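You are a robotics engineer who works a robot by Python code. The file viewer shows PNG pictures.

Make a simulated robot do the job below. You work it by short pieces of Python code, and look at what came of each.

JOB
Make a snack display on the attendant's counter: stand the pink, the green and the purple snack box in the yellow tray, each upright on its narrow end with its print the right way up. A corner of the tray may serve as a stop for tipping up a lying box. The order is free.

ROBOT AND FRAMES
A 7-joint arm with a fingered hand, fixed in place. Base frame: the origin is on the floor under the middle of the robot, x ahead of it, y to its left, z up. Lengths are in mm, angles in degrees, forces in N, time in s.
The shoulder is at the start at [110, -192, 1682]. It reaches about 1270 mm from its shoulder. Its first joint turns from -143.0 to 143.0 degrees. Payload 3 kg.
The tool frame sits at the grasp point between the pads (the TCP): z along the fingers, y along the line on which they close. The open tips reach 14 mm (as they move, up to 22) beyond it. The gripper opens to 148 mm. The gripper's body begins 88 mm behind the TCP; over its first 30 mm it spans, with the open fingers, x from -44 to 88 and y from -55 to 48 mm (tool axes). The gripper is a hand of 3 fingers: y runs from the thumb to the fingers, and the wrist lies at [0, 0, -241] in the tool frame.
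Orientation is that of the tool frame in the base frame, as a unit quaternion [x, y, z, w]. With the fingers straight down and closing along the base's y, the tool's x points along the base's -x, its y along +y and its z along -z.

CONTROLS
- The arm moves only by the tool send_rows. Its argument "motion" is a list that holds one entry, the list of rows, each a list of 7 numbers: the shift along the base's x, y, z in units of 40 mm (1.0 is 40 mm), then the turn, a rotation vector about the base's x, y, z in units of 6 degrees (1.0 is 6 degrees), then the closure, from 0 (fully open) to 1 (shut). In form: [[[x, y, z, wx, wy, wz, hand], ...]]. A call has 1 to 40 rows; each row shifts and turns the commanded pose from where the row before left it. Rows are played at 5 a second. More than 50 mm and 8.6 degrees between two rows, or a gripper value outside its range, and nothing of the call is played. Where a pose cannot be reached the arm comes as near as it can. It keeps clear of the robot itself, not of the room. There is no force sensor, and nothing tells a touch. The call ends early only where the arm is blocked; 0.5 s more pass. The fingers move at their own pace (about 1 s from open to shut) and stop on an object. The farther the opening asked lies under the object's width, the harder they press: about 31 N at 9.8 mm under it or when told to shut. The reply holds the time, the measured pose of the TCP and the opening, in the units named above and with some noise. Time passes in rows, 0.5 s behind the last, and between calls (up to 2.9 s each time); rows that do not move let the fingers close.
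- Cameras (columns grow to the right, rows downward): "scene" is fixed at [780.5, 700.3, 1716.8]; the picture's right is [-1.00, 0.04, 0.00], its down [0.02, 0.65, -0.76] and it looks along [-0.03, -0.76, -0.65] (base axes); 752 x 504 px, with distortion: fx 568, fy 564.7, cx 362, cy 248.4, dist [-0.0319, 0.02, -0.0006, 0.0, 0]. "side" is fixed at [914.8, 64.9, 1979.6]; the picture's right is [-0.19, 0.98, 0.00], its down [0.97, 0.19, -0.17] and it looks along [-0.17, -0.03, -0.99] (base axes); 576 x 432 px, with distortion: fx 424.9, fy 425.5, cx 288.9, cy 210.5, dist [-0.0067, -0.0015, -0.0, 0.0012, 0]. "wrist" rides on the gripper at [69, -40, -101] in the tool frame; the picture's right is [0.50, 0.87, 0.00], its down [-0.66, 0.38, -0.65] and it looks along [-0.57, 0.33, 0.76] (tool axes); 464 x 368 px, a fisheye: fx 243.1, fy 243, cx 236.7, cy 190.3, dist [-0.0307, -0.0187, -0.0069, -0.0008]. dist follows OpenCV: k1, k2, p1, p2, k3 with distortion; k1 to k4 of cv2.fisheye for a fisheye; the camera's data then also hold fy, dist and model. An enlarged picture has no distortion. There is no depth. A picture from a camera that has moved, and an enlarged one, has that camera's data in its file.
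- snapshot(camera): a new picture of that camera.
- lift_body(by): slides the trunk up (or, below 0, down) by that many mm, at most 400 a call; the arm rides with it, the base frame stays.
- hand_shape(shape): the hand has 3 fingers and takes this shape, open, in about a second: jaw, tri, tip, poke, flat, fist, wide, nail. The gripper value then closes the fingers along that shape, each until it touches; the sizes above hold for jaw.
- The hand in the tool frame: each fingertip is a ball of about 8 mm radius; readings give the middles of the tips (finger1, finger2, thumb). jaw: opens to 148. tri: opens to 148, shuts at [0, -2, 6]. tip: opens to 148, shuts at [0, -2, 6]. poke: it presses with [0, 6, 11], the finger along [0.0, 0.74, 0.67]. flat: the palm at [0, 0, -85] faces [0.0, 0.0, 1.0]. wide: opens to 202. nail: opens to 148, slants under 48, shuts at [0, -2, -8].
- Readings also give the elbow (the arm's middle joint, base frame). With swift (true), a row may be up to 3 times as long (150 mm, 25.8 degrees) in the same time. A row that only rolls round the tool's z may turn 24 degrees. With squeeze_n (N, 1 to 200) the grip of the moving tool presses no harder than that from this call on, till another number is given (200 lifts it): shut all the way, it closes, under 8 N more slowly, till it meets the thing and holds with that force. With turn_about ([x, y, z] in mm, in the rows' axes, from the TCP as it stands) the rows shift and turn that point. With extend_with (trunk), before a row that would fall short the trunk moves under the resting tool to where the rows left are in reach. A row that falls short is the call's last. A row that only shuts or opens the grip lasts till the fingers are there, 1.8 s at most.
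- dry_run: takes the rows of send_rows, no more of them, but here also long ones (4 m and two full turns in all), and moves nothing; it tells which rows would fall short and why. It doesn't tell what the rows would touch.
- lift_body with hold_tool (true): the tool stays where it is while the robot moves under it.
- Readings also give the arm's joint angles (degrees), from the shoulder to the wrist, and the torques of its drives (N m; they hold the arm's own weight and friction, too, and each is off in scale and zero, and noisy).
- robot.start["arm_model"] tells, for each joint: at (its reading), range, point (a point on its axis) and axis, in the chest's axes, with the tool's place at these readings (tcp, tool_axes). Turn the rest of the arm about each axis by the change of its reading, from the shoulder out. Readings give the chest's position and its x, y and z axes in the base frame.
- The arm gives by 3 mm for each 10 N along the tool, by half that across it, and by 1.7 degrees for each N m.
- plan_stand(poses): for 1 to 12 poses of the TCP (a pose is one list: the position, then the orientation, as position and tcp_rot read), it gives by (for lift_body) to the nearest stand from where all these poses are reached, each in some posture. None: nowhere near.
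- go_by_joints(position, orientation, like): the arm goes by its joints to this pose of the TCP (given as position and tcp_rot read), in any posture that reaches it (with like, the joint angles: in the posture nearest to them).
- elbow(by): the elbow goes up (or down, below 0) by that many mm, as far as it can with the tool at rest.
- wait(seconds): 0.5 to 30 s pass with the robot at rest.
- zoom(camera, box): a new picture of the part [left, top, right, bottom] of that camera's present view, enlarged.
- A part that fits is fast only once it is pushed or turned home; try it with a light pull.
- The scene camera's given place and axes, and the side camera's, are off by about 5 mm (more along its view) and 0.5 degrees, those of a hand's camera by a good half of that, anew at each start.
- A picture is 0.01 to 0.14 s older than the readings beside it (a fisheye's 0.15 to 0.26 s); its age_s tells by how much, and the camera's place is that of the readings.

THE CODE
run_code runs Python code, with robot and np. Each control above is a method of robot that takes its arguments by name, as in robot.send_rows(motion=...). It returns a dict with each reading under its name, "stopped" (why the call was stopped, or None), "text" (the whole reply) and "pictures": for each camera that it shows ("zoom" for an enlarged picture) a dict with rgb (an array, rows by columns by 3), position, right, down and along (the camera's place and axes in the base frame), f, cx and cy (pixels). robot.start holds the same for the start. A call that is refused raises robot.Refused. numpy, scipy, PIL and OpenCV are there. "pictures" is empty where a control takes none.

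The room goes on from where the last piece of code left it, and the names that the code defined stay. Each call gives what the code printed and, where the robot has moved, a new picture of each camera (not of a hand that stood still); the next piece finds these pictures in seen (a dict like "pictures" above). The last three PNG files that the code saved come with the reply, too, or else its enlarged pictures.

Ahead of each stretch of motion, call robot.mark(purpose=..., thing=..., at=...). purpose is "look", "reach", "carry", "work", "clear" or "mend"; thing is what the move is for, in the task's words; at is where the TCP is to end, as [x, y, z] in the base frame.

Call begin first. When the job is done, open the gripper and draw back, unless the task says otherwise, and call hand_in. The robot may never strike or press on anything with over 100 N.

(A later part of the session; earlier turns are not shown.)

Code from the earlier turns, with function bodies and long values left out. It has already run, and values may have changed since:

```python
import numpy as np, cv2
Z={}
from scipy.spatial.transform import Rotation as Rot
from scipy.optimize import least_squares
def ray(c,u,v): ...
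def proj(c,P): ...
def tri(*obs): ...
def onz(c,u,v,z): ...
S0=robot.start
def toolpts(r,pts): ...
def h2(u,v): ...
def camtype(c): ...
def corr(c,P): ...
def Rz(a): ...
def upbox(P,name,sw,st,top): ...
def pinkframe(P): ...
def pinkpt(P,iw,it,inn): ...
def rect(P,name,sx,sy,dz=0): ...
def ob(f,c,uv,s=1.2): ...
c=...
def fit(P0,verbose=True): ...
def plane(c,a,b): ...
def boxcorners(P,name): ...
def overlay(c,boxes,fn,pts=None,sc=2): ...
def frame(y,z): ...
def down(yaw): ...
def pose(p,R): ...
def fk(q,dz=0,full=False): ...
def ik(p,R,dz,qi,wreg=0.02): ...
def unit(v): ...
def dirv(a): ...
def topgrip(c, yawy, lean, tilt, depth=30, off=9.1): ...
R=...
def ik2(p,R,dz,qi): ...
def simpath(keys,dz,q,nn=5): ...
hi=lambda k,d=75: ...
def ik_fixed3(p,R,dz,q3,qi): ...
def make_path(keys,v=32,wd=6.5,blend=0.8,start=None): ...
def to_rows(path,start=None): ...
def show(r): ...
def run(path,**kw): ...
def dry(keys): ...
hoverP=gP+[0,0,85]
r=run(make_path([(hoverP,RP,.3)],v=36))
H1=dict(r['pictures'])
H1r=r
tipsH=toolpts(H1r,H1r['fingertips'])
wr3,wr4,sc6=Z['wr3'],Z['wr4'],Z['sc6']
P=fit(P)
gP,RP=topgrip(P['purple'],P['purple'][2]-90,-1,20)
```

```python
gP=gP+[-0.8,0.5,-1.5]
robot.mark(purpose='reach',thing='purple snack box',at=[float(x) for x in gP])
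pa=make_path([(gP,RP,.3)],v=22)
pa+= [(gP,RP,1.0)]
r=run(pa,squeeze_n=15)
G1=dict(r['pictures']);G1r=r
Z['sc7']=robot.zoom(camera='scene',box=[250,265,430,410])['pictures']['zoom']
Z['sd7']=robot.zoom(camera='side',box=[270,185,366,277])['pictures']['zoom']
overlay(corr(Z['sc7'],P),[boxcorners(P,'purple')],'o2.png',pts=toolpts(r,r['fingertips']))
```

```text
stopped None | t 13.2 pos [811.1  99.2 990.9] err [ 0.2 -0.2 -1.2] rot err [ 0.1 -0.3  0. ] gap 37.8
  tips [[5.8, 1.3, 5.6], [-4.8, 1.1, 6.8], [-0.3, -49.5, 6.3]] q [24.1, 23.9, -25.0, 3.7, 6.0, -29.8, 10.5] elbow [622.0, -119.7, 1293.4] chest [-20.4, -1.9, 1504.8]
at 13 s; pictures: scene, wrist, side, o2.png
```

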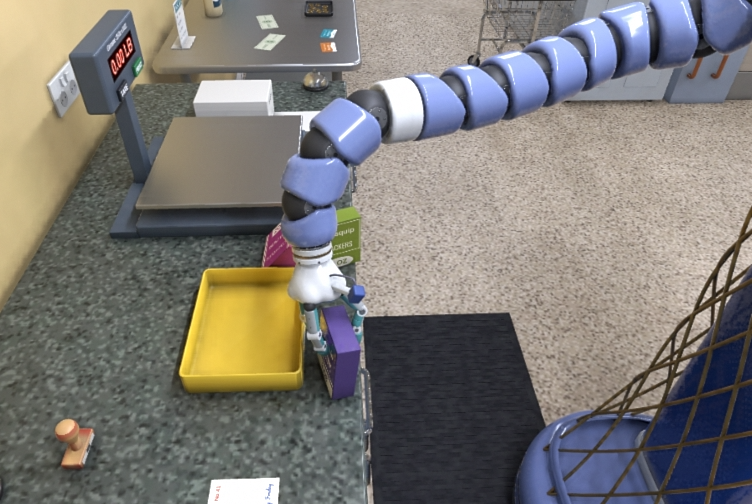

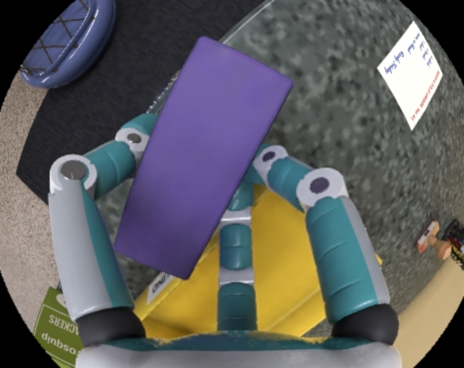

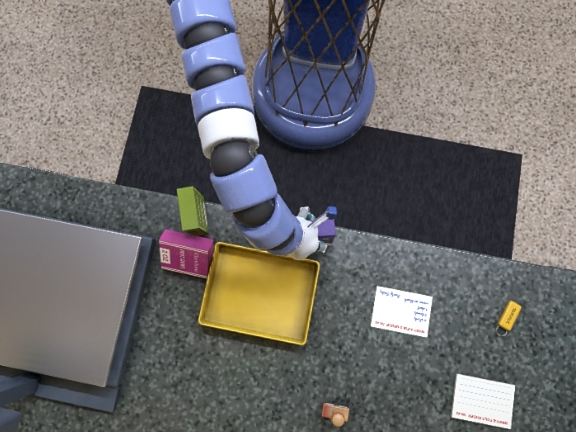

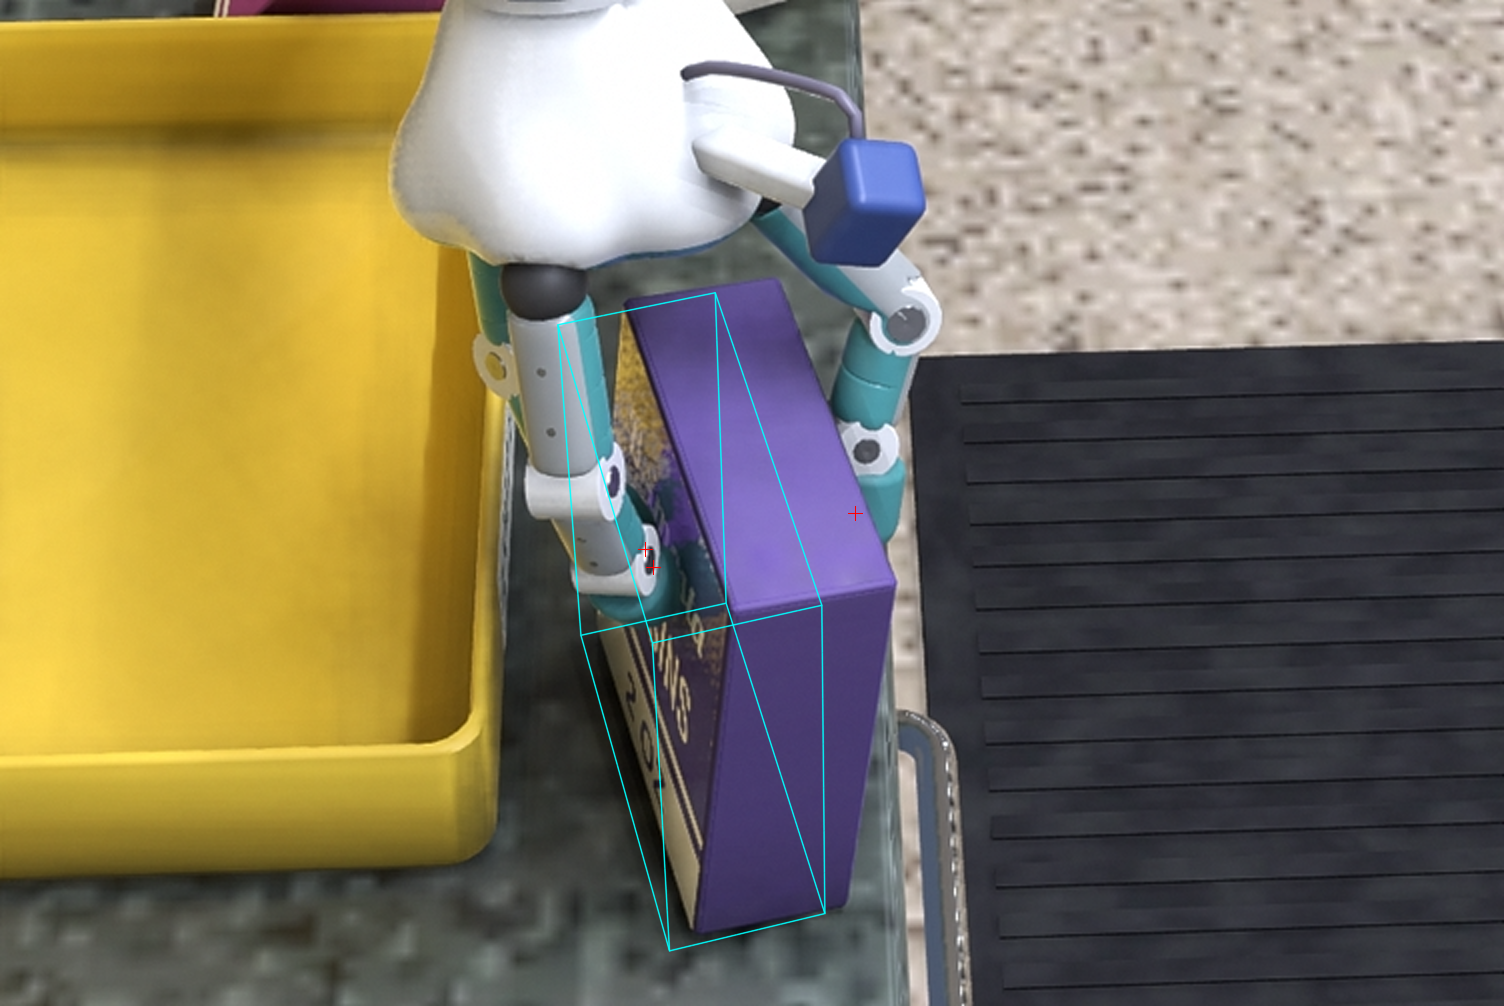

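```python
robot.mark(purpose='mend',thing='purple snack box',at=[float(x) for x in gP])
r=run([(gP,RP,.9),(gP,RP,.8),(gP,RP,.72),(gP,RP,.72)])
G2=dict(r['pictures']);G2r=r
Z['sc8']=robot.zoom(camera='scene',box=[250,265,430,410])['pictures']['zoom']
overlay(corr(Z['sc8'],P),[boxcorners(P,'purple')],'o2.png',pts=toolpts(r,r['fingertips']))
```

```text
stopped None | t 14.6 pos [811.1  99.2 991.1] err [ 0.2 -0.2 -1. ] rot err [ 0.1 -0.3  0. ] gap 41.7
  tips [[7.8, 2.0, 6.0], [-6.4, 3.7, 7.4], [0.2, -52.2, 5.8]] q [24.1, 23.9, -25.0, 3.7, 6.0, -29.8, 10.5] elbow [622.0, -119.7, 1293.4] chest [-20.4, -1.9, 1504.8]
at 15 s; pictures: scene, wrist, side, o2.png
```

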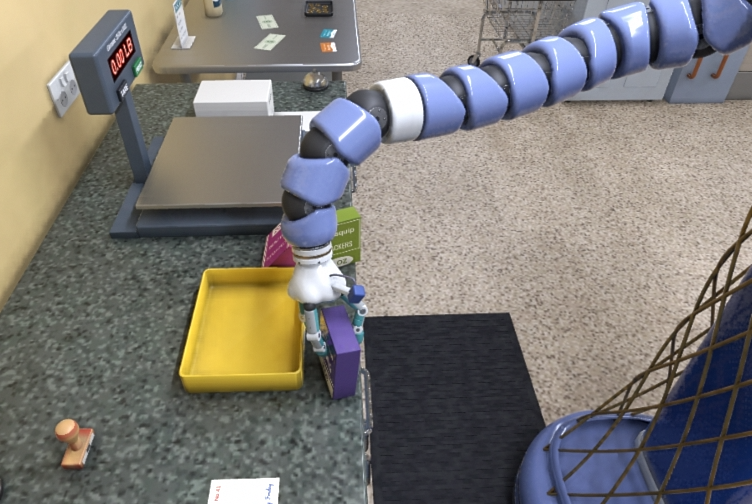

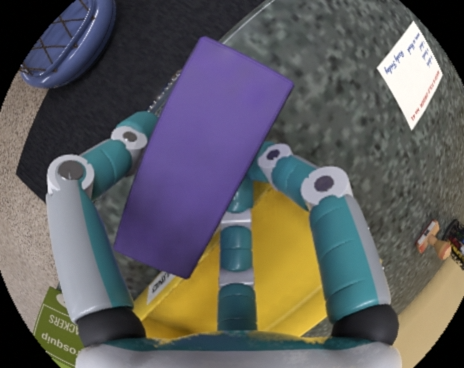

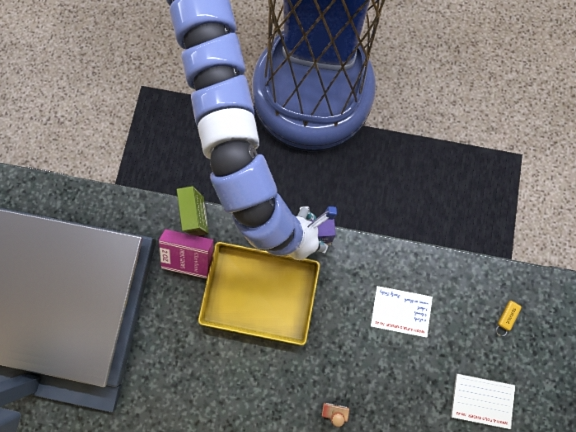

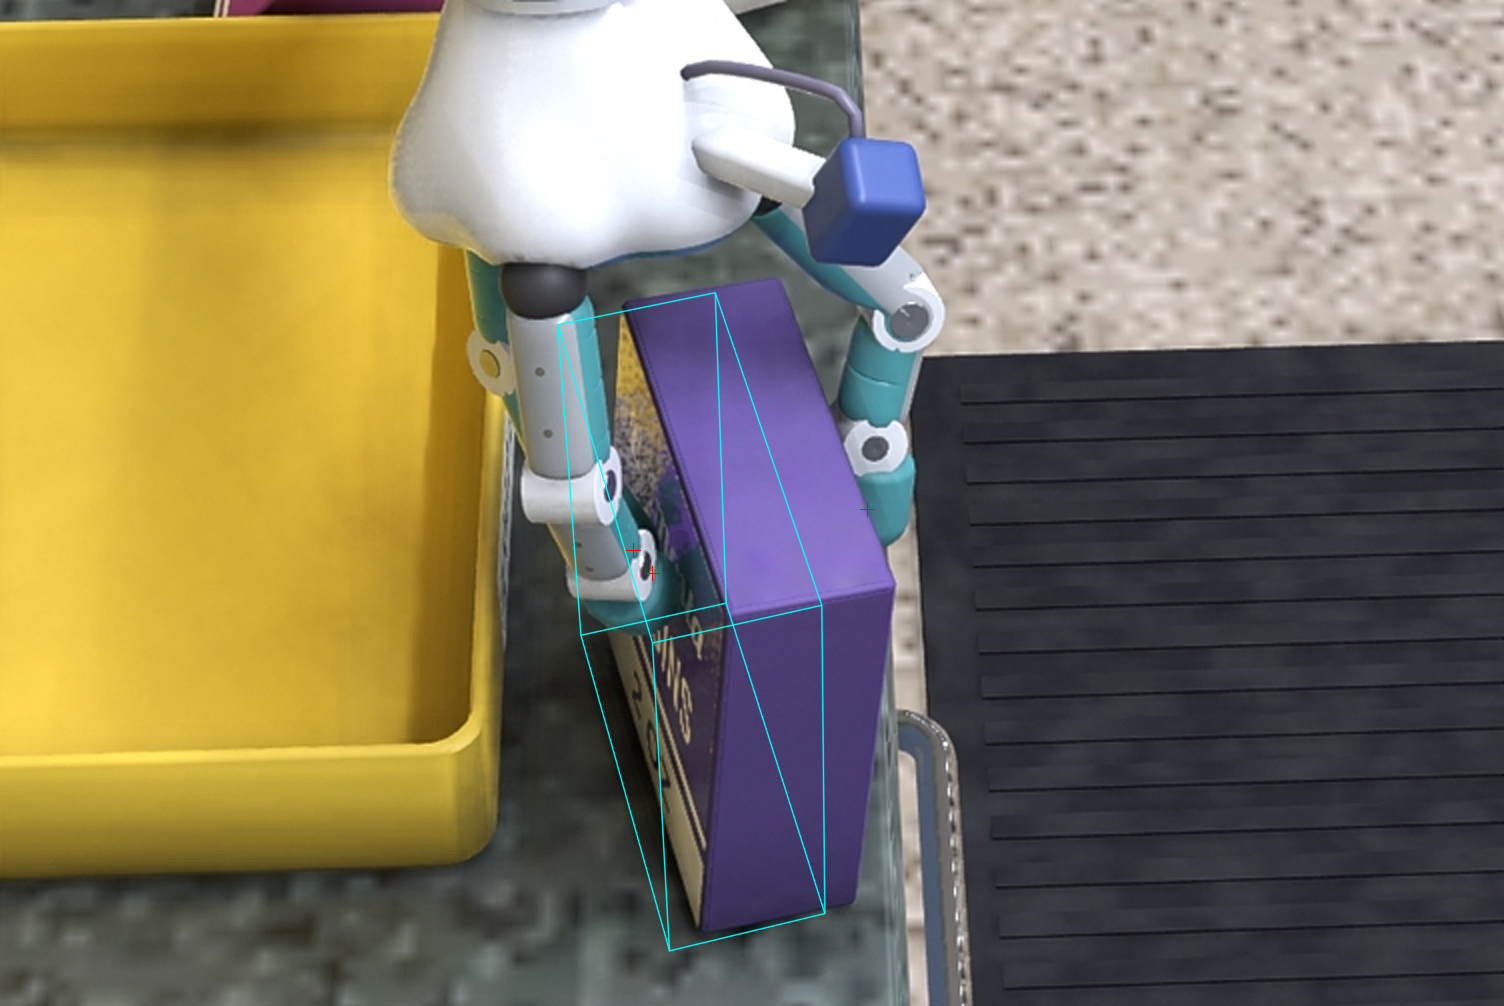

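```python
def boxfit(obs,c0,R0,prior=None):
    W,T,H=P['dim']
    cs=[corr(c,P) for c,_,_,_ in obs]
    def pts(x,idx): return c0+x[:3]+(Rot.from_rotvec(x[3:]/100)*R0).apply(np.array(idx)*[W/2,T/2,H/2])
    def r(x): return np.concatenate([(proj(cc,pts(x,idx))[0]-uv)/s for cc,(c,idx,uv,s) in zip(cs,obs)]+[x/200])
    s=least_squares(r,np.zeros(6),loss='soft_l1',f_scale=2)
    print('res',s.fun[:-6].reshape(-1,2).round(1).tolist())
    return c0+s.x[:3],Rot.from_rotvec(s.x[3:]/100)*R0
def corners(c,R):
    W,T,H=P['dim'];return np.array([c+R.apply([i*W/2,j*T/2,k*H/2]) for i in (-1,1) for j in (-1,1) for k in (-1,1)])
def inhand(r,c,R):
    Rt=Rot.from_quat(r['tcp_rot']);return Rt.inv().apply(c-np.array(r['position'])),Rt.inv()*R
sc8=Z['sc8'];wv=G2['wrist']
obs=[(sc8,i,np.array(h2(*u)),1.5) for i,u in [((-1,-1,1),(620,303)),((-1,1,1),(778,279)),((1,1,1),(893,584)),((1,-1,1),(732,613)),((1,-1,-1),(703,932)),((1,1,-1),(855,903))]]
obs+=[(wv,i,np.array(u,float),2) for i,u in [((1,1,1),(203,36)),((1,-1,1),(295,82)),((-1,-1,1),(188,280)),((-1,1,1),(112,249))]]
c,R=boxfit(obs,np.r_[P['purple'][:2],957.],Rz(P['purple'][2]))
print(c,np.round(R.as_matrix().T,3).tolist(),'tilt',np.degrees(np.arccos(R.as_matrix()[2,2])));print(corners(c,R))
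ch,Rh=inhand(G2r,c,R);print(ch,np.round(Rh.as_matrix().T,3).tolist())
```

```text
Traceback (most recent call last):
  File "code19", line 14, in <module>
    sc8=Z['sc8'];wv=G2['wrist']
                    ~~^^^^^^^^^
KeyError: 'wrist'
at 15 s; pictures: none, as the robot has not moved
```

```python
print(G2.keys(),G1.keys(),H1.keys())
wv=robot.snapshot(camera='wrist')['pictures']['wrist']
obs=[(sc8,i,np.array(h2(*u)),1.5) for i,u in [((-1,-1,1),(620,303)),((-1,1,1),(778,279)),((1,1,1),(893,584)),((1,-1,1),(732,613)),((1,-1,-1),(703,932)),((1,1,-1),(855,903))]]
obs+=[(wv,i,np.array(u,float),2) for i,u in [((1,1,1),(203,36)),((1,-1,1),(295,82)),((-1,-1,1),(188,280)),((-1,1,1),(112,249))]]
c,R=boxfit(obs,np.r_[P['purple'][:2],957.],Rz(P['purple'][2]))
print(c,np.round(R.as_matrix().T,3).tolist(),'tilt',np.degrees(np.arccos(R.as_matrix()[2,2])));print(corners(c,R))
ch,Rh=inhand(G2r,c,R);print(ch,np.round(Rh.as_matrix().T,3).tolist())
```

```text
dict_keys([]) dict_keys([]) dict_keys([])
res [[1.1, -0.7], [0.2, -0.8], [1.3, -0.2], [-0.6, 0.2], [-0.4, 0.5], [0.2, -0.3], [0.1, 0.2], [-0.1, 0.6], [1.0, -1.1], [1.9, -0.3]]
[790.6  94.9 958.4] [[-0.252, 0.968, 0.004], [-0.964, -0.251, -0.083], [-0.079, -0.025, 0.997]] tilt 4.767592037729922
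[[ 826.5   53.4  900.9]
 [ 817.1   50.5 1018.8]
 [ 789.1   43.7  897.6]
 [ 779.7   40.8 1015.6]
 [ 801.6  149.   901.2]
 [ 792.2  146.1 1019.2]
 [ 764.1  139.2  898. ]
 [ 754.7  136.3 1016. ]]
[-10.6 -21.1  30.8] [[0.941, -0.017, 0.338], [-0.042, -0.997, 0.068], [0.336, -0.078, -0.939]]
at 15 s; pictures: none, as the robot has not moved
```

```python
def tool_for(cb,Rb,ch,Rh):
    Rt=Rb*Rh.inv();return np.array(cb,float)-Rt.apply(ch),Rt
HB=P['dim'][2]
tgtP=np.array([940,82,902+HB/2]);RbP=Rz(0)
plP,RplP=tool_for(tgtP,RbP,ch,Rh);print(plP,RplP.as_matrix().T)
robot.mark(purpose='carry',thing='purple snack box',at=[float(x) for x in plP])
RP_up=(Rz(P['purple'][2])*Rh.inv())
pa=[(gP,RP,1.)]+make_path([(gP+[2,0,82],RP,1.,20),(plP+[0,0,80],RplP,1.),(plP+[0,0,40],RplP,1.,20)],start=(gP,RP,1.))
print(len(pa),min(corners(p+Rr.apply(ch),Rr*Rh)[:,2].min() for p,Rr,g in pa if 850<corners(p+Rr.apply(ch),Rr*Rh)[:,0].max() and corners(p+Rr.apply(ch),Rr*Rh)[:,0].min()<858))
r=run(pa,squeeze_n=20)
G3r=r
Z['sc9']=robot.zoom(camera='scene',box=[170,250,350,400])['pictures']['zoom']
Z['wr9']=robot.zoom(camera='wrist',box=[80,10,380,310])['pictures']['zoom']
Rt=Rot.from_quat(r['tcp_rot']);cb=np.array(r['position'])+Rt.apply(ch);Rb=Rt*Rh
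overlay(corr(Z['sc9'],P),[corners(cb,Rb)],'o2.png')
overlay(corr(Z['wr9'],P),[corners(cb,Rb)],'o1.png')
```

```text
[939.2  58.5 992. ] [[ 0.9 -0.   0.3]
 [-0.  -1.  -0.1]
 [ 0.3  0.1 -0.9]]
27 980.3072931503434
stopped None | t 21.4 pos [ 940.4   58.1 1031.9] err [ 1.2 -0.4 -0.1] rot err [ 0.3 -0.2 -0.3] gap 36.7
  tips [[4.5, 1.1, 6.1], [-4.8, 2.3, 5.8], [-0.2, -48.1, 6.5]] q [9.7, 22.0, -19.2, 8.7, -18.6, -28.6, 114.1] elbow [615.5, -60.0, 1277.6] chest [-20.2, -1.1, 1504.7]
at 21 s; pictures: scene, wrist, side, o2.png, o1.png
```

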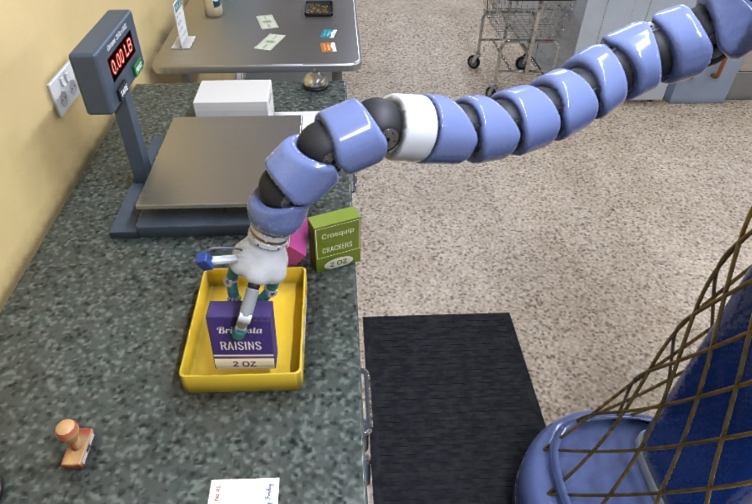

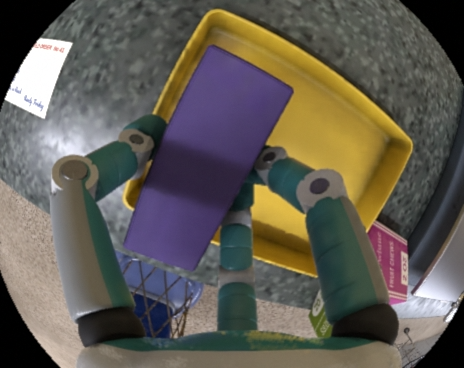

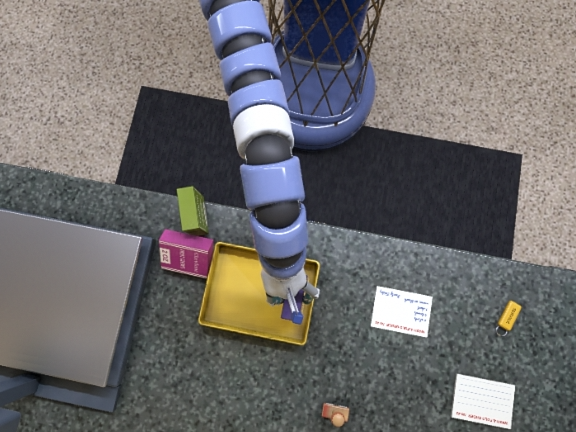

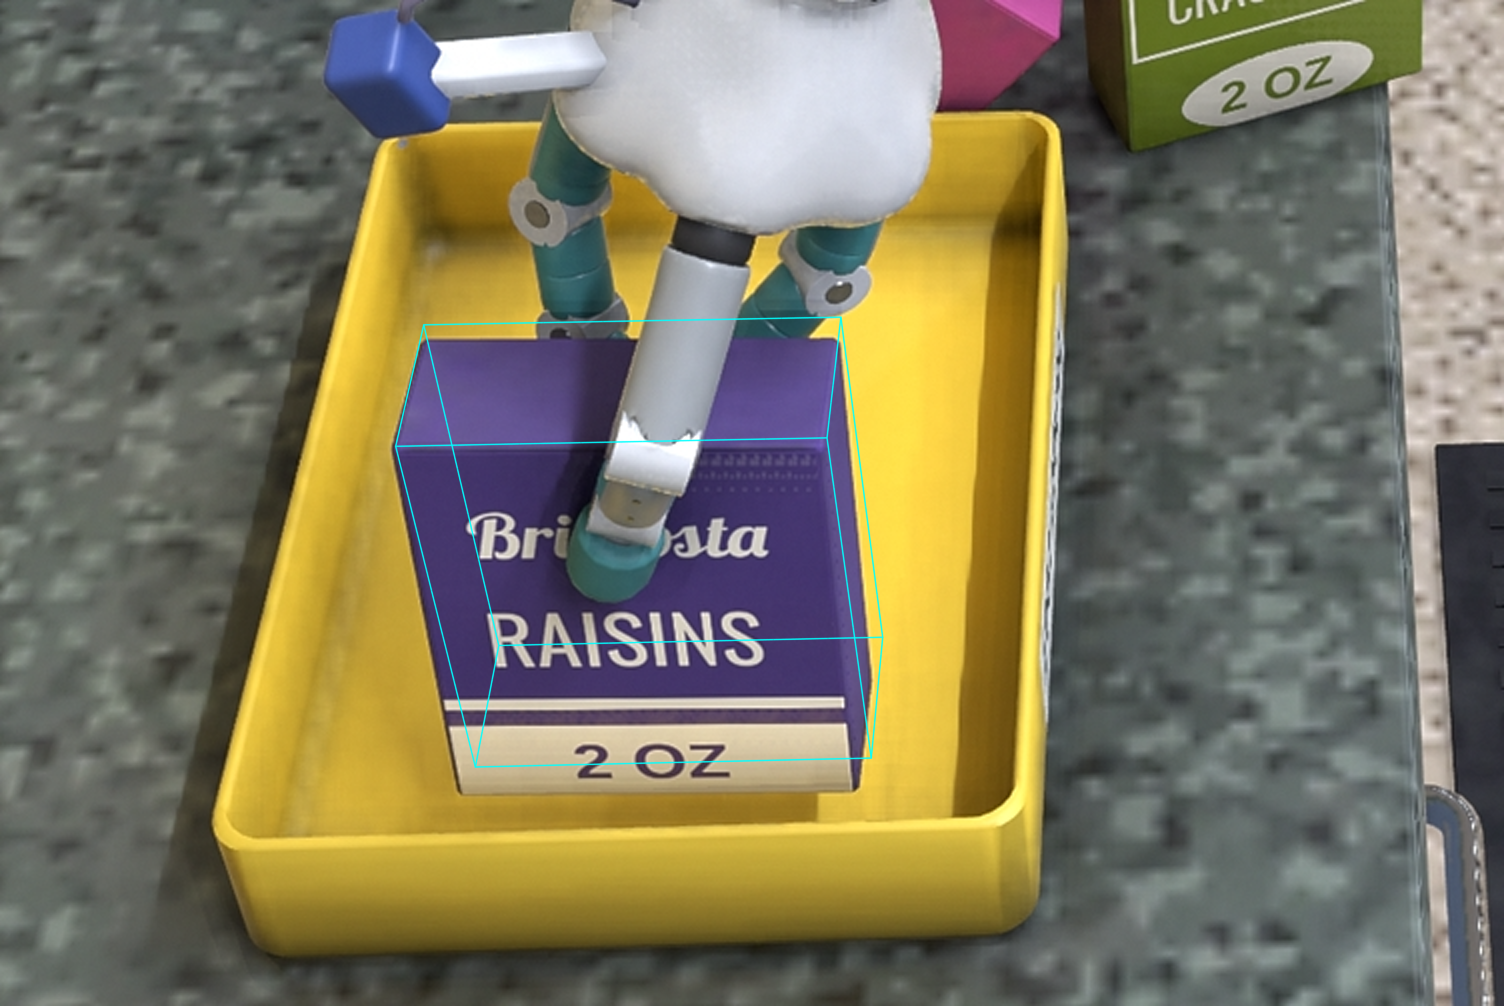

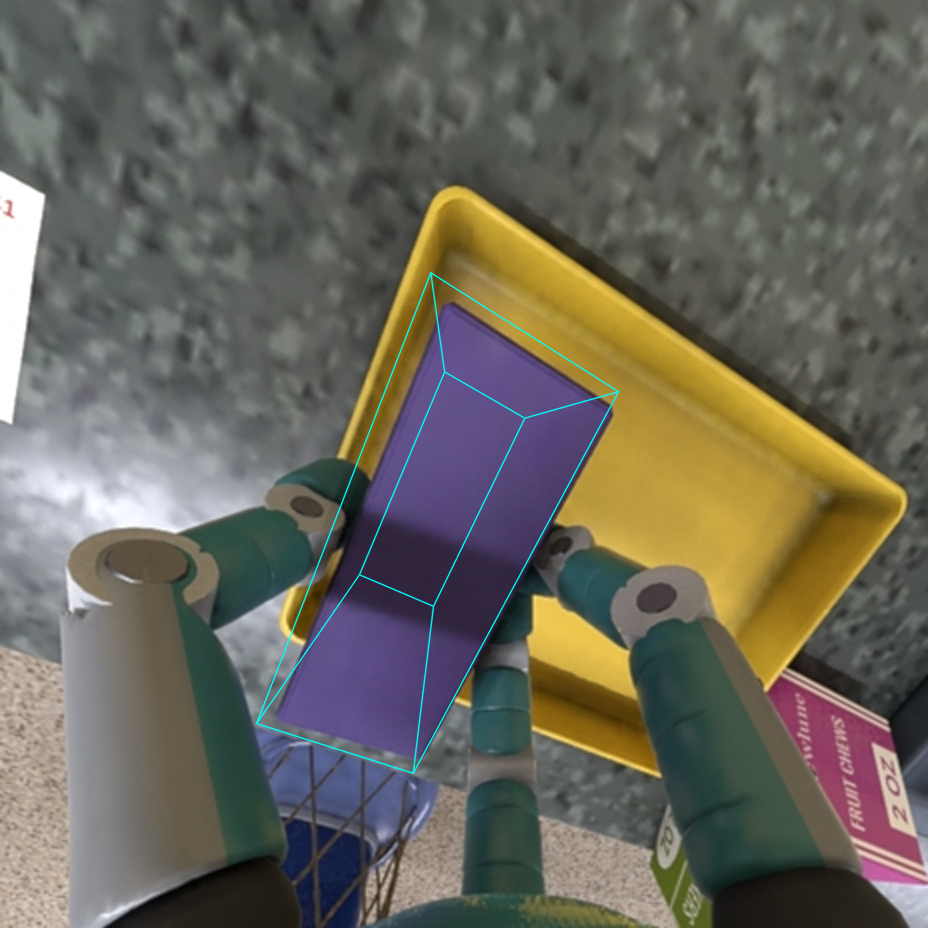

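```python
sc9,wr9=Z['sc9'],Z['wr9']
obs=[(sc9,i,np.array(h2(*u)),1.2) for i,u in [((1,-1,1),(420,339)),((-1,-1,1),(838,338)),((1,1,1),(392,448)),((1,1,-1),(458,795)),((-1,1,-1),(856,792))]]
obs+=[(wr9,i,np.array(h2(*u)),1.2) for i,u in [((1,1,1),(446,301)),((1,-1,1),(616,408)),((-1,-1,1),(417,761)),((-1,1,1),(274,718))]]
c,R=boxfit(obs,cb,Rb)
print(c,np.round(R.as_matrix().T,3).tolist(),'tilt',np.degrees(np.arccos(R.as_matrix()[2,2])));print(corners(c,R))
ch,Rh=inhand(G3r,c,R);print(ch,np.round(Rh.as_matrix().T,3).tolist())
# tray: rim and floor
C={k:corr(v,P) for k,v in Z.items()}
print('rim outer far',onz(C['sc3'],350,44,948),'inner',onz(C['sc3'],350,47,948))
def ony(c,u,v,y):
    o,d=ray(c,u,v);return o+d*(y-o[1])/d[1]
print('floor edge',[ony(C['sc3'],350,v,-126) for v in (98,102,106)])
for nm,a,b in [('corner -x-y',(514,44),(153,75)),('-x+y',(497,404),(477,136)),('+x+y',(87,414),(430,398)),('+x-y',(175,51),(94,332))]:
    print(nm,tri((C['sc3'],*a),(C['sd3'],*b)))
print('floor corner +x-y',tri((C['sc9'],*h2(433,250)),(C['wr9'],*h2(823,495))))
print('near outer bottom',onz(C['sc9'],*h2(650,947),898.5),onz(C['sc9'],*h2(650,838),948.5),onz(C['sc9'],*h2(650,827),948.5))
```

```text
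res [[4.5, -2.0], [3.2, -0.7], [3.3, -0.8], [1.1, -0.3], [1.0, 0.9], [-0.4, -5.5], [0.5, -2.4], [1.6, -3.2], [-0.3, -2.5]]
[942.8  84.2 995.6] [[0.999, -0.014, 0.029], [0.012, 0.997, 0.082], [-0.03, -0.082, 0.996]] tilt 4.992048256211751
[[ 895.    70.4  933.6]
 [ 891.5   60.7 1051.6]
 [ 895.5  109.1  936.8]
 [ 892.    99.4 1054.7]
 [ 993.7   69.   936.5]
 [ 990.2   59.3 1054.4]
 [ 994.1  107.7  939.6]
 [ 990.6   98.  1057.6]]
[-11.3 -23.   36.7] [[0.949, -0.01, 0.314], [-0.01, -1.0, -0.003], [0.314, -0.0, -0.949]]
rim outer far [ 948.1 -129.3  948. ] inner [ 947.9 -126.8  948. ]
floor edge [array([ 952.3, -126. ,  908.1]), array([ 952.7, -126. ,  904.8]), array([ 953. , -126. ,  901.5])]
corner -x-y (array([ 854.7, -125.8,  948.2]), [0.3, 0.3])
-x+y (array([853.8, 125.3, 948.1]), [0.0, 0.0])
+x+y (array([1047.3,  125.1,  949.3]), [0.7, 0.7])
+x-y (array([1048.3, -127.7,  947. ]), [1.0, 1.0])
floor corner +x-y (array([1042.6, -125.9,  900.1]), [1.6, 1.6])
near outer bottom [950.5 125.7 898.5] [943.7 129.2 948.5] [944.  125.9 948.5]
at 21 s; pictures: none, as the robot has not moved
```

```python
tgtP=np.array([940,84,901.5+HB/2])
plP,RplP=tool_for(tgtP,Rz(0),ch,Rh);plP=plP+[-1,0.4,0];print(plP)
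robot.mark(purpose='carry',thing='purple snack box',at=[float(x) for x in plP])
r=run(make_path([(plP+[0,0,12],RplP,1.,14),(plP,RplP,1.,7)],blend=.6))
G4r=r
Z['sc10']=robot.zoom(camera='scene',box=[170,260,350,410])['pictures']['zoom']
Z['wr10']=robot.zoom(camera='wrist',box=[80,10,380,310])['pictures']['zoom']
Rt=Rot.from_quat(r['tcp_rot']);cb=np.array(r['position'])+Rt.apply(ch);Rb=Rt*Rh
overlay(corr(Z['sc10'],P),[corners(cb,Rb)],'o2.png')
overlay(corr(Z['wr10'],P),[corners(cb,Rb)],'o1.png')
print(r['joint torques'],G3r['joint torques'])
```

```text
[938.   61.4 999.1]
stopped None | t 23.3 pos [ 940.4   61.9 1001.1] err [2.4 0.5 2. ] rot err [ 0.4 -0.2 -0.5] gap 36.7
  tips [[4.5, 1.1, 6.1], [-4.4, 2.5, 5.0], [-0.2, -48.1, 6.5]] q [6.3, 23.9, -17.3, 5.1, -18.2, -26.4, 117.6] elbow [628.6, -44.4, 1287.5] chest [-19.8, -1.1, 1505.5]
[-0.79, 22.99, -2.04, 5.85, -0.86, -0.42, 0.25] [-1.15, 25.73, -4.06, 9.1, -0.53, 0.56, 0.26]
at 23 s; pictures: scene, wrist, side, o2.png, o1.png
```

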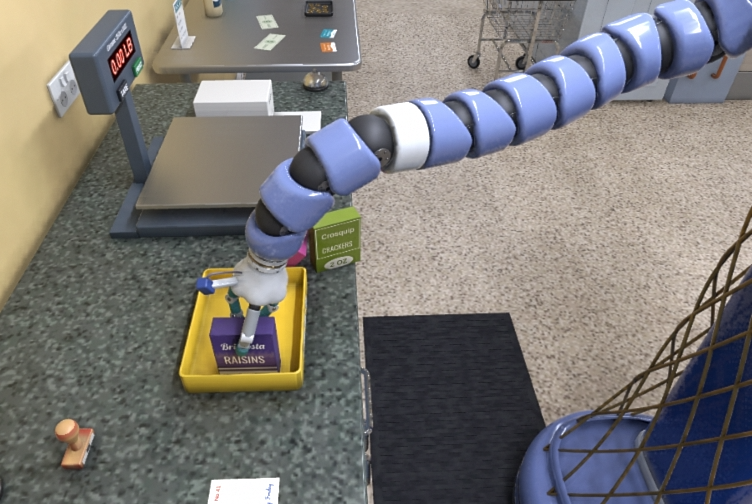

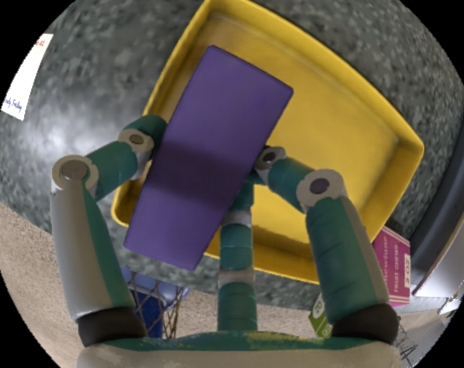

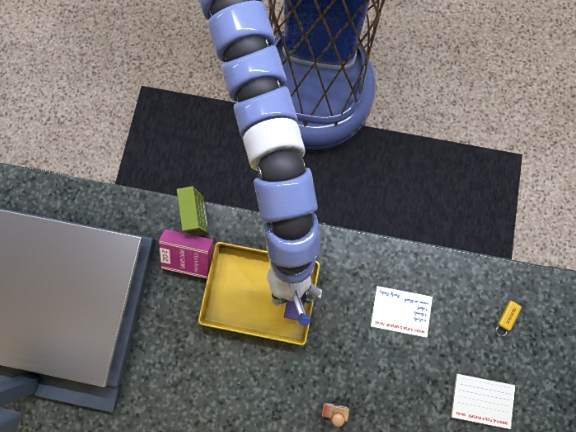

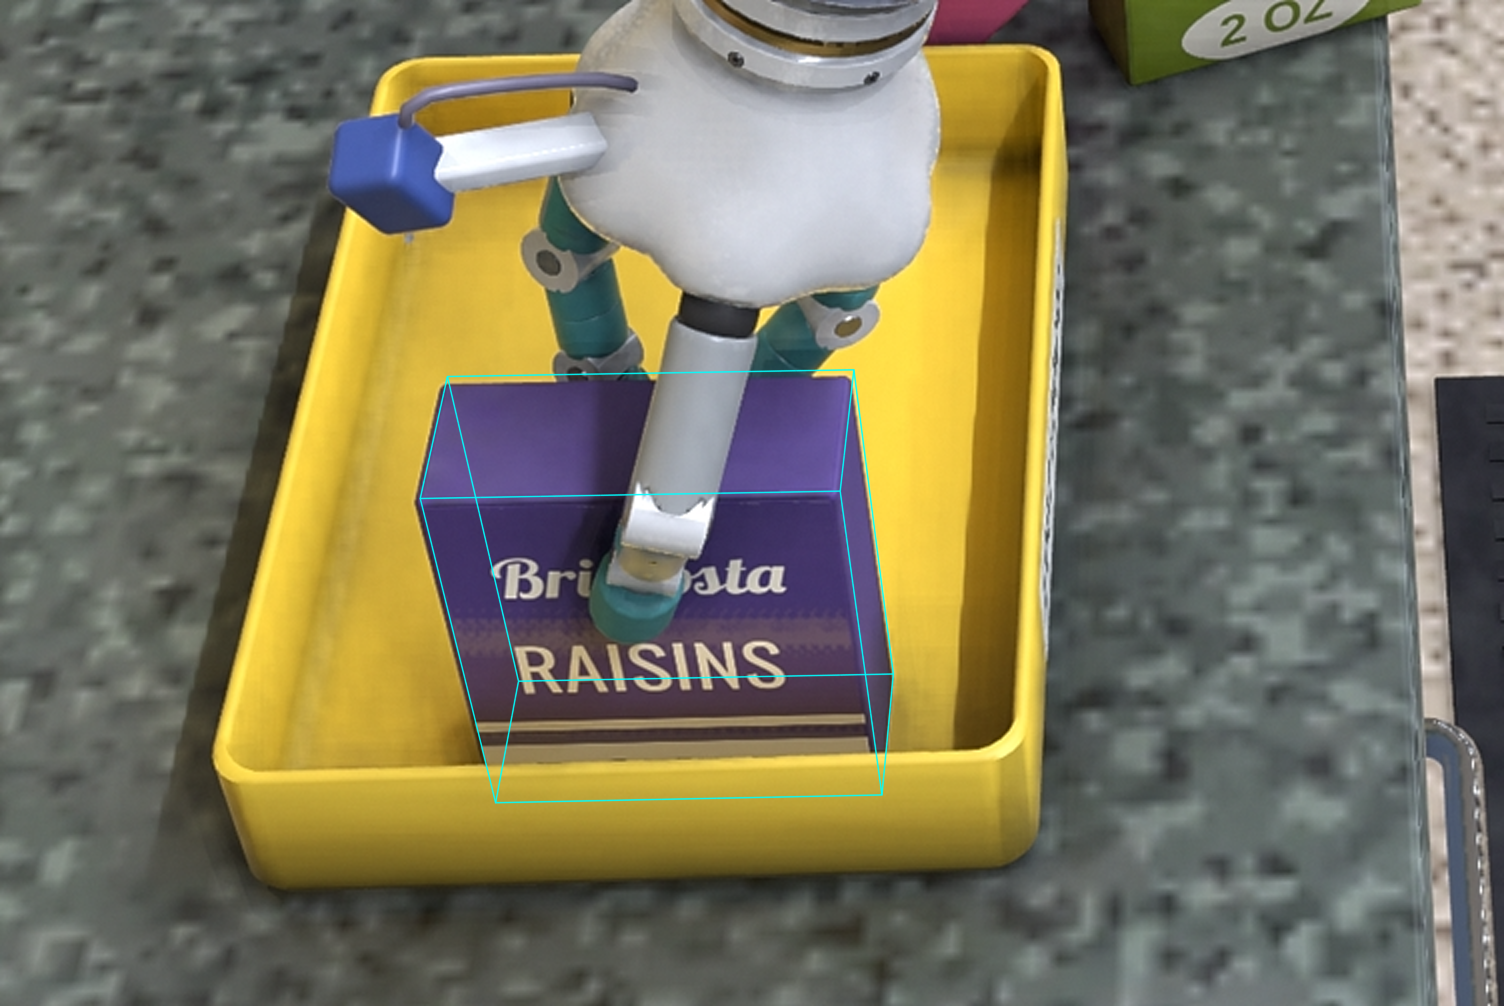

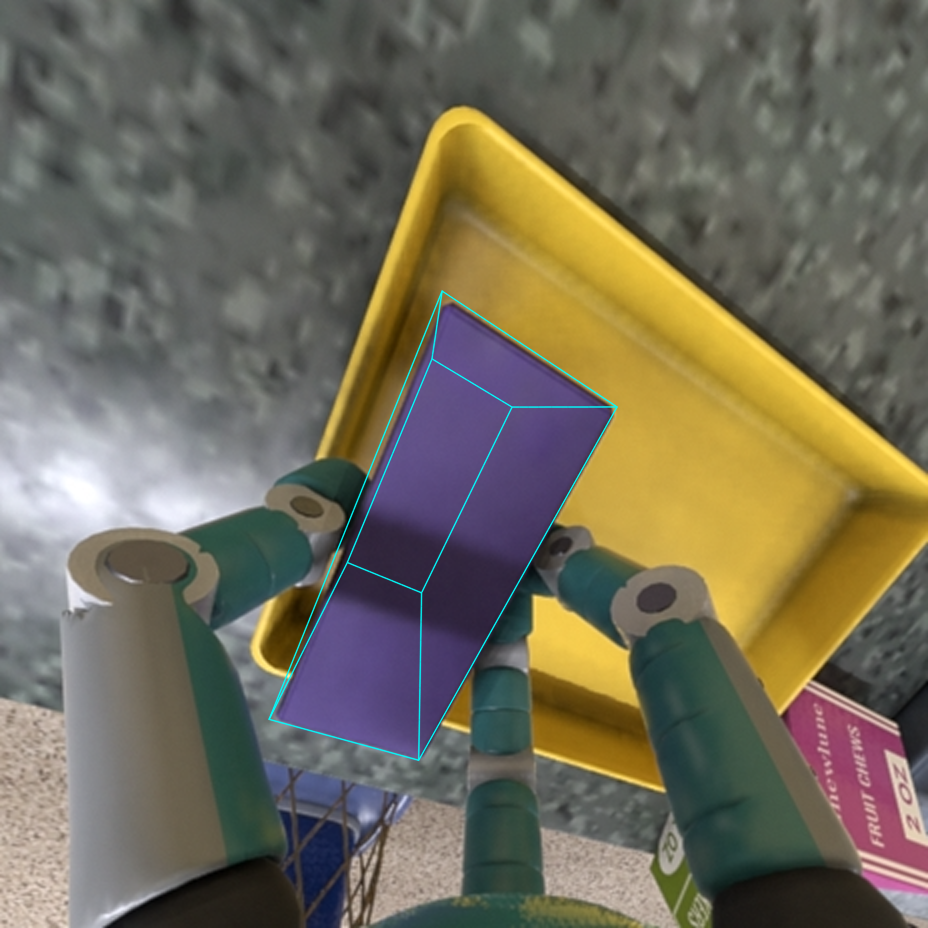

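```python
robot.mark(purpose='clear',thing='purple snack box',at=[float(x) for x in plP+[-15,0,75]])
r=run([(plP+[0,0,1],RplP,.65),(plP+[0,0,1.5],RplP,.5),(plP+[0,0,1.5],RplP,.36)])
G5r=r
Z['sc11']=robot.zoom(camera='scene',box=[170,260,350,410])['pictures']['zoom']
overlay(corr(Z['sc11'],P),[corners(tgtP,Rz(0))],'o2.png')
```

```text
stopped None | t 25.8 pos [ 940.1   61.6 1001.5] err [2.1 0.2 0.9] rot err [ 0.3 -0.2 -0.1] gap 93.4
  tips [[47.8, 27.2, 5.6], [-48.2, 27.3, 6.3], [-0.8, -55.1, 5.7]] q [6.5, 23.9, -17.4, 5.2, -18.2, -26.5, 117.1] elbow [627.6, -48.2, 1287.5] chest [-19.9, -1.1, 1505.5]
at 26 s; pictures: scene, wrist, side, o2.png
```

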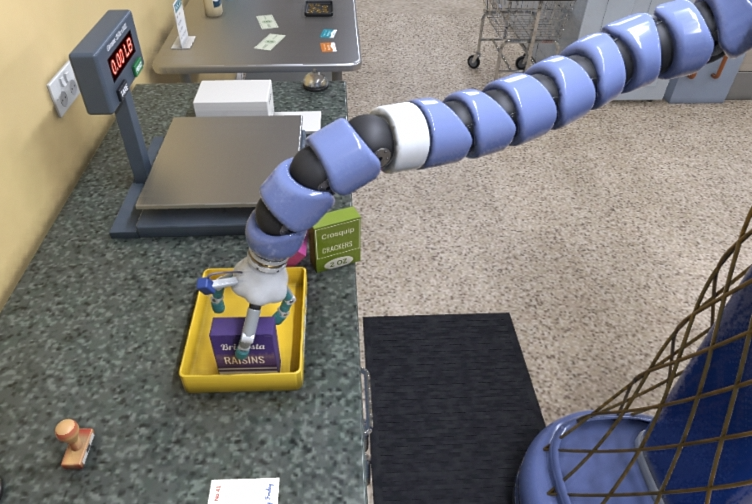

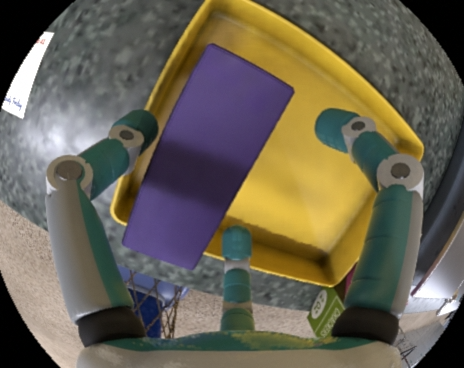

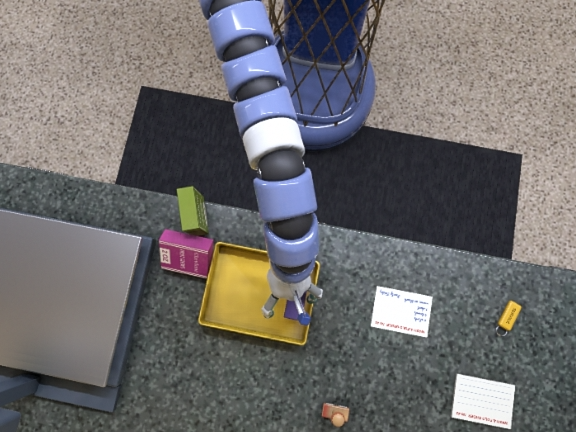

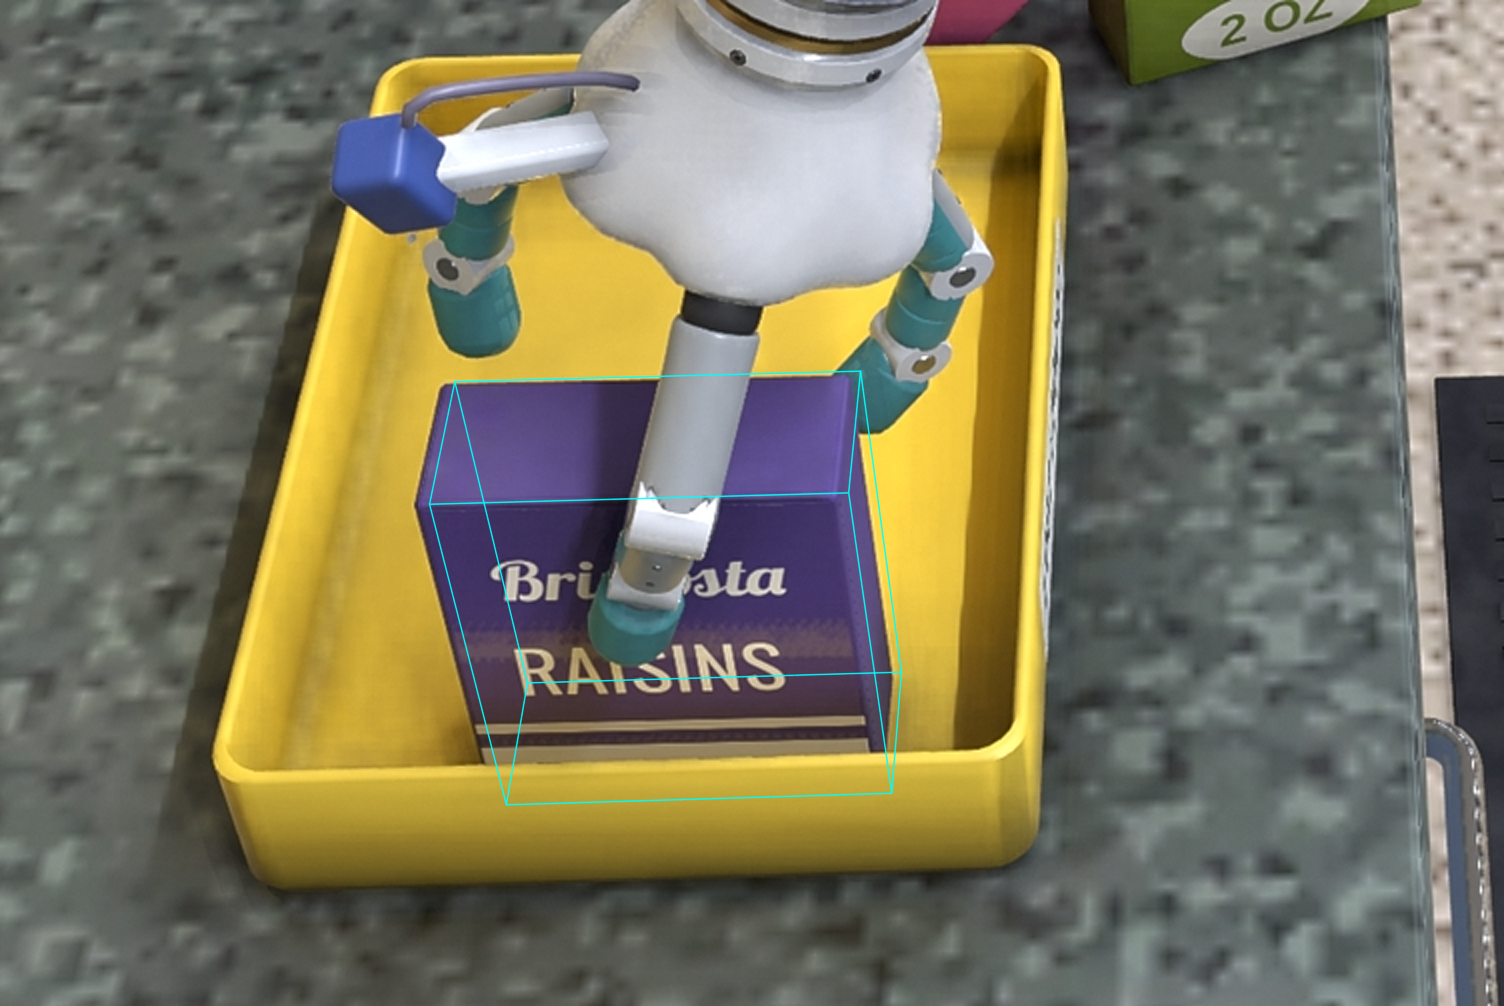

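```python
def ontool(c,r,uv,xt):
    o,d=ray(corr(c,P),*uv);Rt=Rot.from_quat(r['tcp_rot']);o=Rt.inv().apply(o-np.array(r['position']));d=Rt.inv().apply(d)
    return o+d*(xt-o[0])/d[0]
for nm,c,r_,L in [('r60',Z['sc6'],H1r,[((838,288),0),((1010,437),9),((989,593),8),((992,667),0),((1053,437),0),((1042,660),0),((942,660),0),((992,715),0)]),('r52',Z['sc8'],G2r,[((908,320),9),((875,447),8),((915,490),0),((944,320),0)]),('r49.5',Z['sc7'],G1r,[((905,322),9),((867,450),8)])]:
    print(nm,[ontool(c,r_,h2(*u),x).round(1).tolist() for u,x in L])
# the wrist camera sees the thumb (left finger) from the side
for nm,c,r_,L in [('wr9 r48',Z['wr9'],G3r,[((147,561),8),((306,506),8)])]:
    print(nm,[ontool(c,r_,h2(*u),x).round(1).tolist() for u,x in L])
# camera housing: triangulate its centre from two hand poses
def toolray(c,r,uv):
    o,d=ray(corr(c,P),*uv);Rt=Rot.from_quat(r['tcp_rot']);return Rt.inv().apply(o-np.array(r['position'])),Rt.inv().apply(d)
A=np.zeros((3,3));b=np.zeros(3)
for c,r_,uv in [(Z['sc6'],H1r,(950,262)),(Z['sc10'],G4r,(391,173)),(Z['sd4'],S0,(808,106))]:
    o,d=toolray(c,r_,h2(*uv));M=np.eye(3)-np.outer(d,d);A+=M;b+=M@o
print('cam centre',np.linalg.solve(A,b))
print(Z['sc6']['f'],Z['sc10']['f'])
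```

```text
r60 [[0.0, -37.7, -80.1], [9.0, -66.8, -46.5], [8.0, -59.9, -13.6], [0.0, -60.9, 6.7], [0.0, -77.7, -40.7], [0.0, -71.4, 7.4], [0.0, -50.8, 3.0], [0.0, -60.0, 17.4]]
r52 [[9.0, -64.6, -46.8], [8.0, -54.0, -14.9], [0.0, -64.4, 3.6], [0.0, -75.3, -40.0]]
r49.5 [[9.0, -63.8, -46.6], [8.0, -52.0, -14.7]]
wr9 r48 [[8.0, -64.7, -46.7], [8.0, -51.6, -17.4]]
cam centre [  77.2  -43.7 -111.7]
2182.0 1882.2
at 26 s; pictures: none, as the robot has not moved
```

```python
RT=[5,36,49.5,52,60,82]
def finger(r):
    kn=(np.interp(r,RT,[42,58,64,64.6,66.8,66]),np.interp(r,RT,[-35,-43,-46.6,-46.7,-46.6,-46]))
    ds=(np.interp(r,RT,[17,41,52,54,59.9,76]),np.interp(r,RT,[-10,-14,-15,-15,-14.5,-14]))
    ch_=[(33,-88,10),(kn[0],kn[1],11.5),(ds[0],ds[1],10),(r,6,10)];out=[]
    for a,b in zip(ch_[:-1],ch_[1:]):
        for s in np.linspace(0,1,6)[:-1]:
            x=np.array(a)*(1-s)+np.array(b)*s
            if s>0: x[2]=min(x[2],10)
            out.append(x)
    return np.array(out+[ch_[-1]])
def handsph(rt,rf):
    S=[];lab=[]
    for nm,ang,r in [('th',-90,rt),('f1',30,rf),('f2',150,rf)]:
        F=finger(r);S.append(np.c_[F[:,0]*np.cos(np.radians(ang)),F[:,0]*np.sin(np.radians(ang)),F[:,1],F[:,2]]);lab+=[nm+str(i) for i in range(len(F))]
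    pal=[[33*np.cos(a),33*np.sin(a),-100,15] for a in np.arange(12)*np.pi/6]+[[0,0,-105,20],[0,0,-130,40],[0,0,-200,52],[0,0,-250,58]]
    S.append(np.array(pal));lab+=['palm']*len(pal)
    S.append(np.array([[77,-44,-112,19],[52,-30,-116,9]]));lab+=['cam']*2
    return np.vstack(S),lab
def sdbox(X,c,R,h):
    q=np.abs(R.inv().apply(X-c))-h;return np.linalg.norm(np.maximum(q,0),axis=1)+np.minimum(q.max(1),0)
def sdtray(X):
    q=np.abs(X[:,:2]-[951,-0.5])-(np.array([100.5,130])-12)
    d2=np.linalg.norm(np.maximum(q,0),axis=1)+np.minimum(q.max(1),0)-12
    dw=np.abs(d2+2)-2;dz=X[:,2]-948.5
    return np.linalg.norm(np.maximum(np.c_[dw,dz],0),axis=1)+np.minimum(np.maximum(dw,dz),0)
HD=np.array(P['dim'])/2
o,w,t,n=pinkframe(P)
cG=np.r_[P['green'][:2],P['h'][0]+HD[2]];RG_=Rz(P['green'][2])
cK=pinkpt(P,.5,.5,.5);RK=Rot.from_matrix(np.stack([w,np.cross(t,w),t],1))  # box x=w, y=n, z=top
cPu=np.array([943,85,901.5+HD[2]]);RPu=Rz(0)
def clear(p,R,rt,rf,pink=True):
    S,lab=handsph(rt,rf);X=p+R.apply(S[:,:3]);out={}
    for nm,d in [('green',sdbox(X,cG,RG_,HD)),('tray',sdtray(X)),('purple',sdbox(X,cPu,RPu,HD))]+([('pink',sdbox(X,cK,RK,HD))] if pink else []):
        d=d-S[:,3];i=d.argmin();out[nm]=(round(float(d[i]),1),lab[i])
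    return out
def pinkgrip(th,s,tt,r0,psi=0,cl=4):
    a=-(np.cos(np.radians(th))*w+np.sin(np.radians(th))*t)
    R=frame(n,a);R=R*Rot.from_euler('x',psi,degrees=True)
    tip=pinkpt(P,1,0,0)-s*w-tt*t-(10+cl)*n
    return tip-R.apply([0,-r0,6]),R
for r0,psi in [(58,0),(64,0),(70,0),(58,8),(58,-8)]:
    res=[]
    for th in range(30,66,5):
        for s,tt in [(22,22),(26,26),(30,30),(24,30),(30,24)]:
            p,R=pinkgrip(th,s,tt,r0,psi)
            cs=[clear(p-R.apply([0,0,d]),R,r0,r0) for d in (0,10,20,30,40,55)]
            res.append((min(min(c['green'][0],c['tray'][0]) for c in cs),th,s,tt,min(c['green'] for c in cs),min(c['tray'] for c in cs),min(c['pink'] for c in cs)))
    print('r0',r0,'psi',psi)
    for st in [(22,22),(26,26),(30,30),(24,30),(30,24)]: print('  ',max(x for x in res if x[2:4]==st))
```

```text
r0 58 psi 0
   (10.7, 40, 22, 22, (11.0, 'th13'), (10.7, 'th11'), (4.0, 'th15'))
   (10.5, 40, 26, 26, (10.5, 'th12'), (11.2, 'th12'), (4.0, 'th15'))
   (10.1, 40, 30, 30, (10.1, 'th10'), (11.7, 'th10'), (4.0, 'th15'))
   (8.1, 45, 24, 30, (8.1, 'th12'), (9.6, 'cam'), (4.0, 'th15'))
   (11.0, 30, 30, 24, (11.3, 'th10'), (11.0, 'th15'), (4.0, 'th15'))
r0 64 psi 0
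   (10.6, 40, 22, 22, (11.2, 'th15'), (10.6, 'th11'), (2.8, 'th10'))
   (10.8, 40, 26, 26, (10.8, 'th14'), (11.1, 'th12'), (2.8, 'th10'))
   (10.3, 40, 30, 30, (10.3, 'th15'), (11.6, 'th13'), (2.8, 'th10'))
   (8.4, 45, 24, 30, (8.4, 'th14'), (13.3, 'th11'), (2.8, 'th10'))
   (10.9, 30, 30, 24, (11.5, 'th15'), (10.9, 'th10'), (2.8, 'th10'))
r0 70 psi 0
   (10.6, 40, 22, 22, (11.2, 'th15'), (10.6, 'th11'), (1.1, 'th9'))
   (10.9, 40, 26, 26, (10.9, 'th15'), (11.1, 'th12'), (0.9, 'th8'))
   (10.3, 40, 30, 30, (10.3, 'th15'), (11.6, 'th11'), (0.8, 'th7'))
   (9.2, 50, 24, 30, (9.2, 'th15'), (10.9, 'th13'), (0.8, 'th7'))
   (10.8, 30, 30, 24, (11.5, 'th15'), (10.8, 'th10'), (0.9, 'th8'))
r0 58 psi 8
   (11.1, 35, 22, 22, (11.1, 'th13'), (12.0, 'th11'), (0.1, 'th15'))
   (10.7, 35, 26, 26, (10.7, 'th11'), (12.3, 'f115'), (-0.5, 'th14'))
   (9.3, 35, 30, 30, (10.0, 'th9'), (9.3, 'f115'), (-1.2, 'th15'))
   (10.0, 50, 24, 30, (10.0, 'th13'), (10.9, 'th9'), (-1.4, 'th15'))
   (10.8, 30, 30, 24, (12.8, 'th10'), (10.8, 'th10'), (-0.7, 'th13'))
r0 58 psi -8
   (10.3, 40, 22, 22, (10.3, 'th13'), (11.0, 'th11'), (4.0, 'th15'))
   (9.4, 40, 26, 26, (9.4, 'th11'), (11.6, 'th14'), (4.0, 'th15'))
   (8.5, 40, 30, 30, (8.5, 'th10'), (9.3, 'cam'), (4.0, 'th15'))
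   (5.7, 40, 24, 30, (5.7, 'th11'), (15.3, 'cam'), (4.0, 'th15'))
   (10.0, 30, 30, 24, (10.0, 'th10'), (11.5, 'th15'), (4.0, 'th15'))
at 26 s; pictures: none, as the robot has not moved
```

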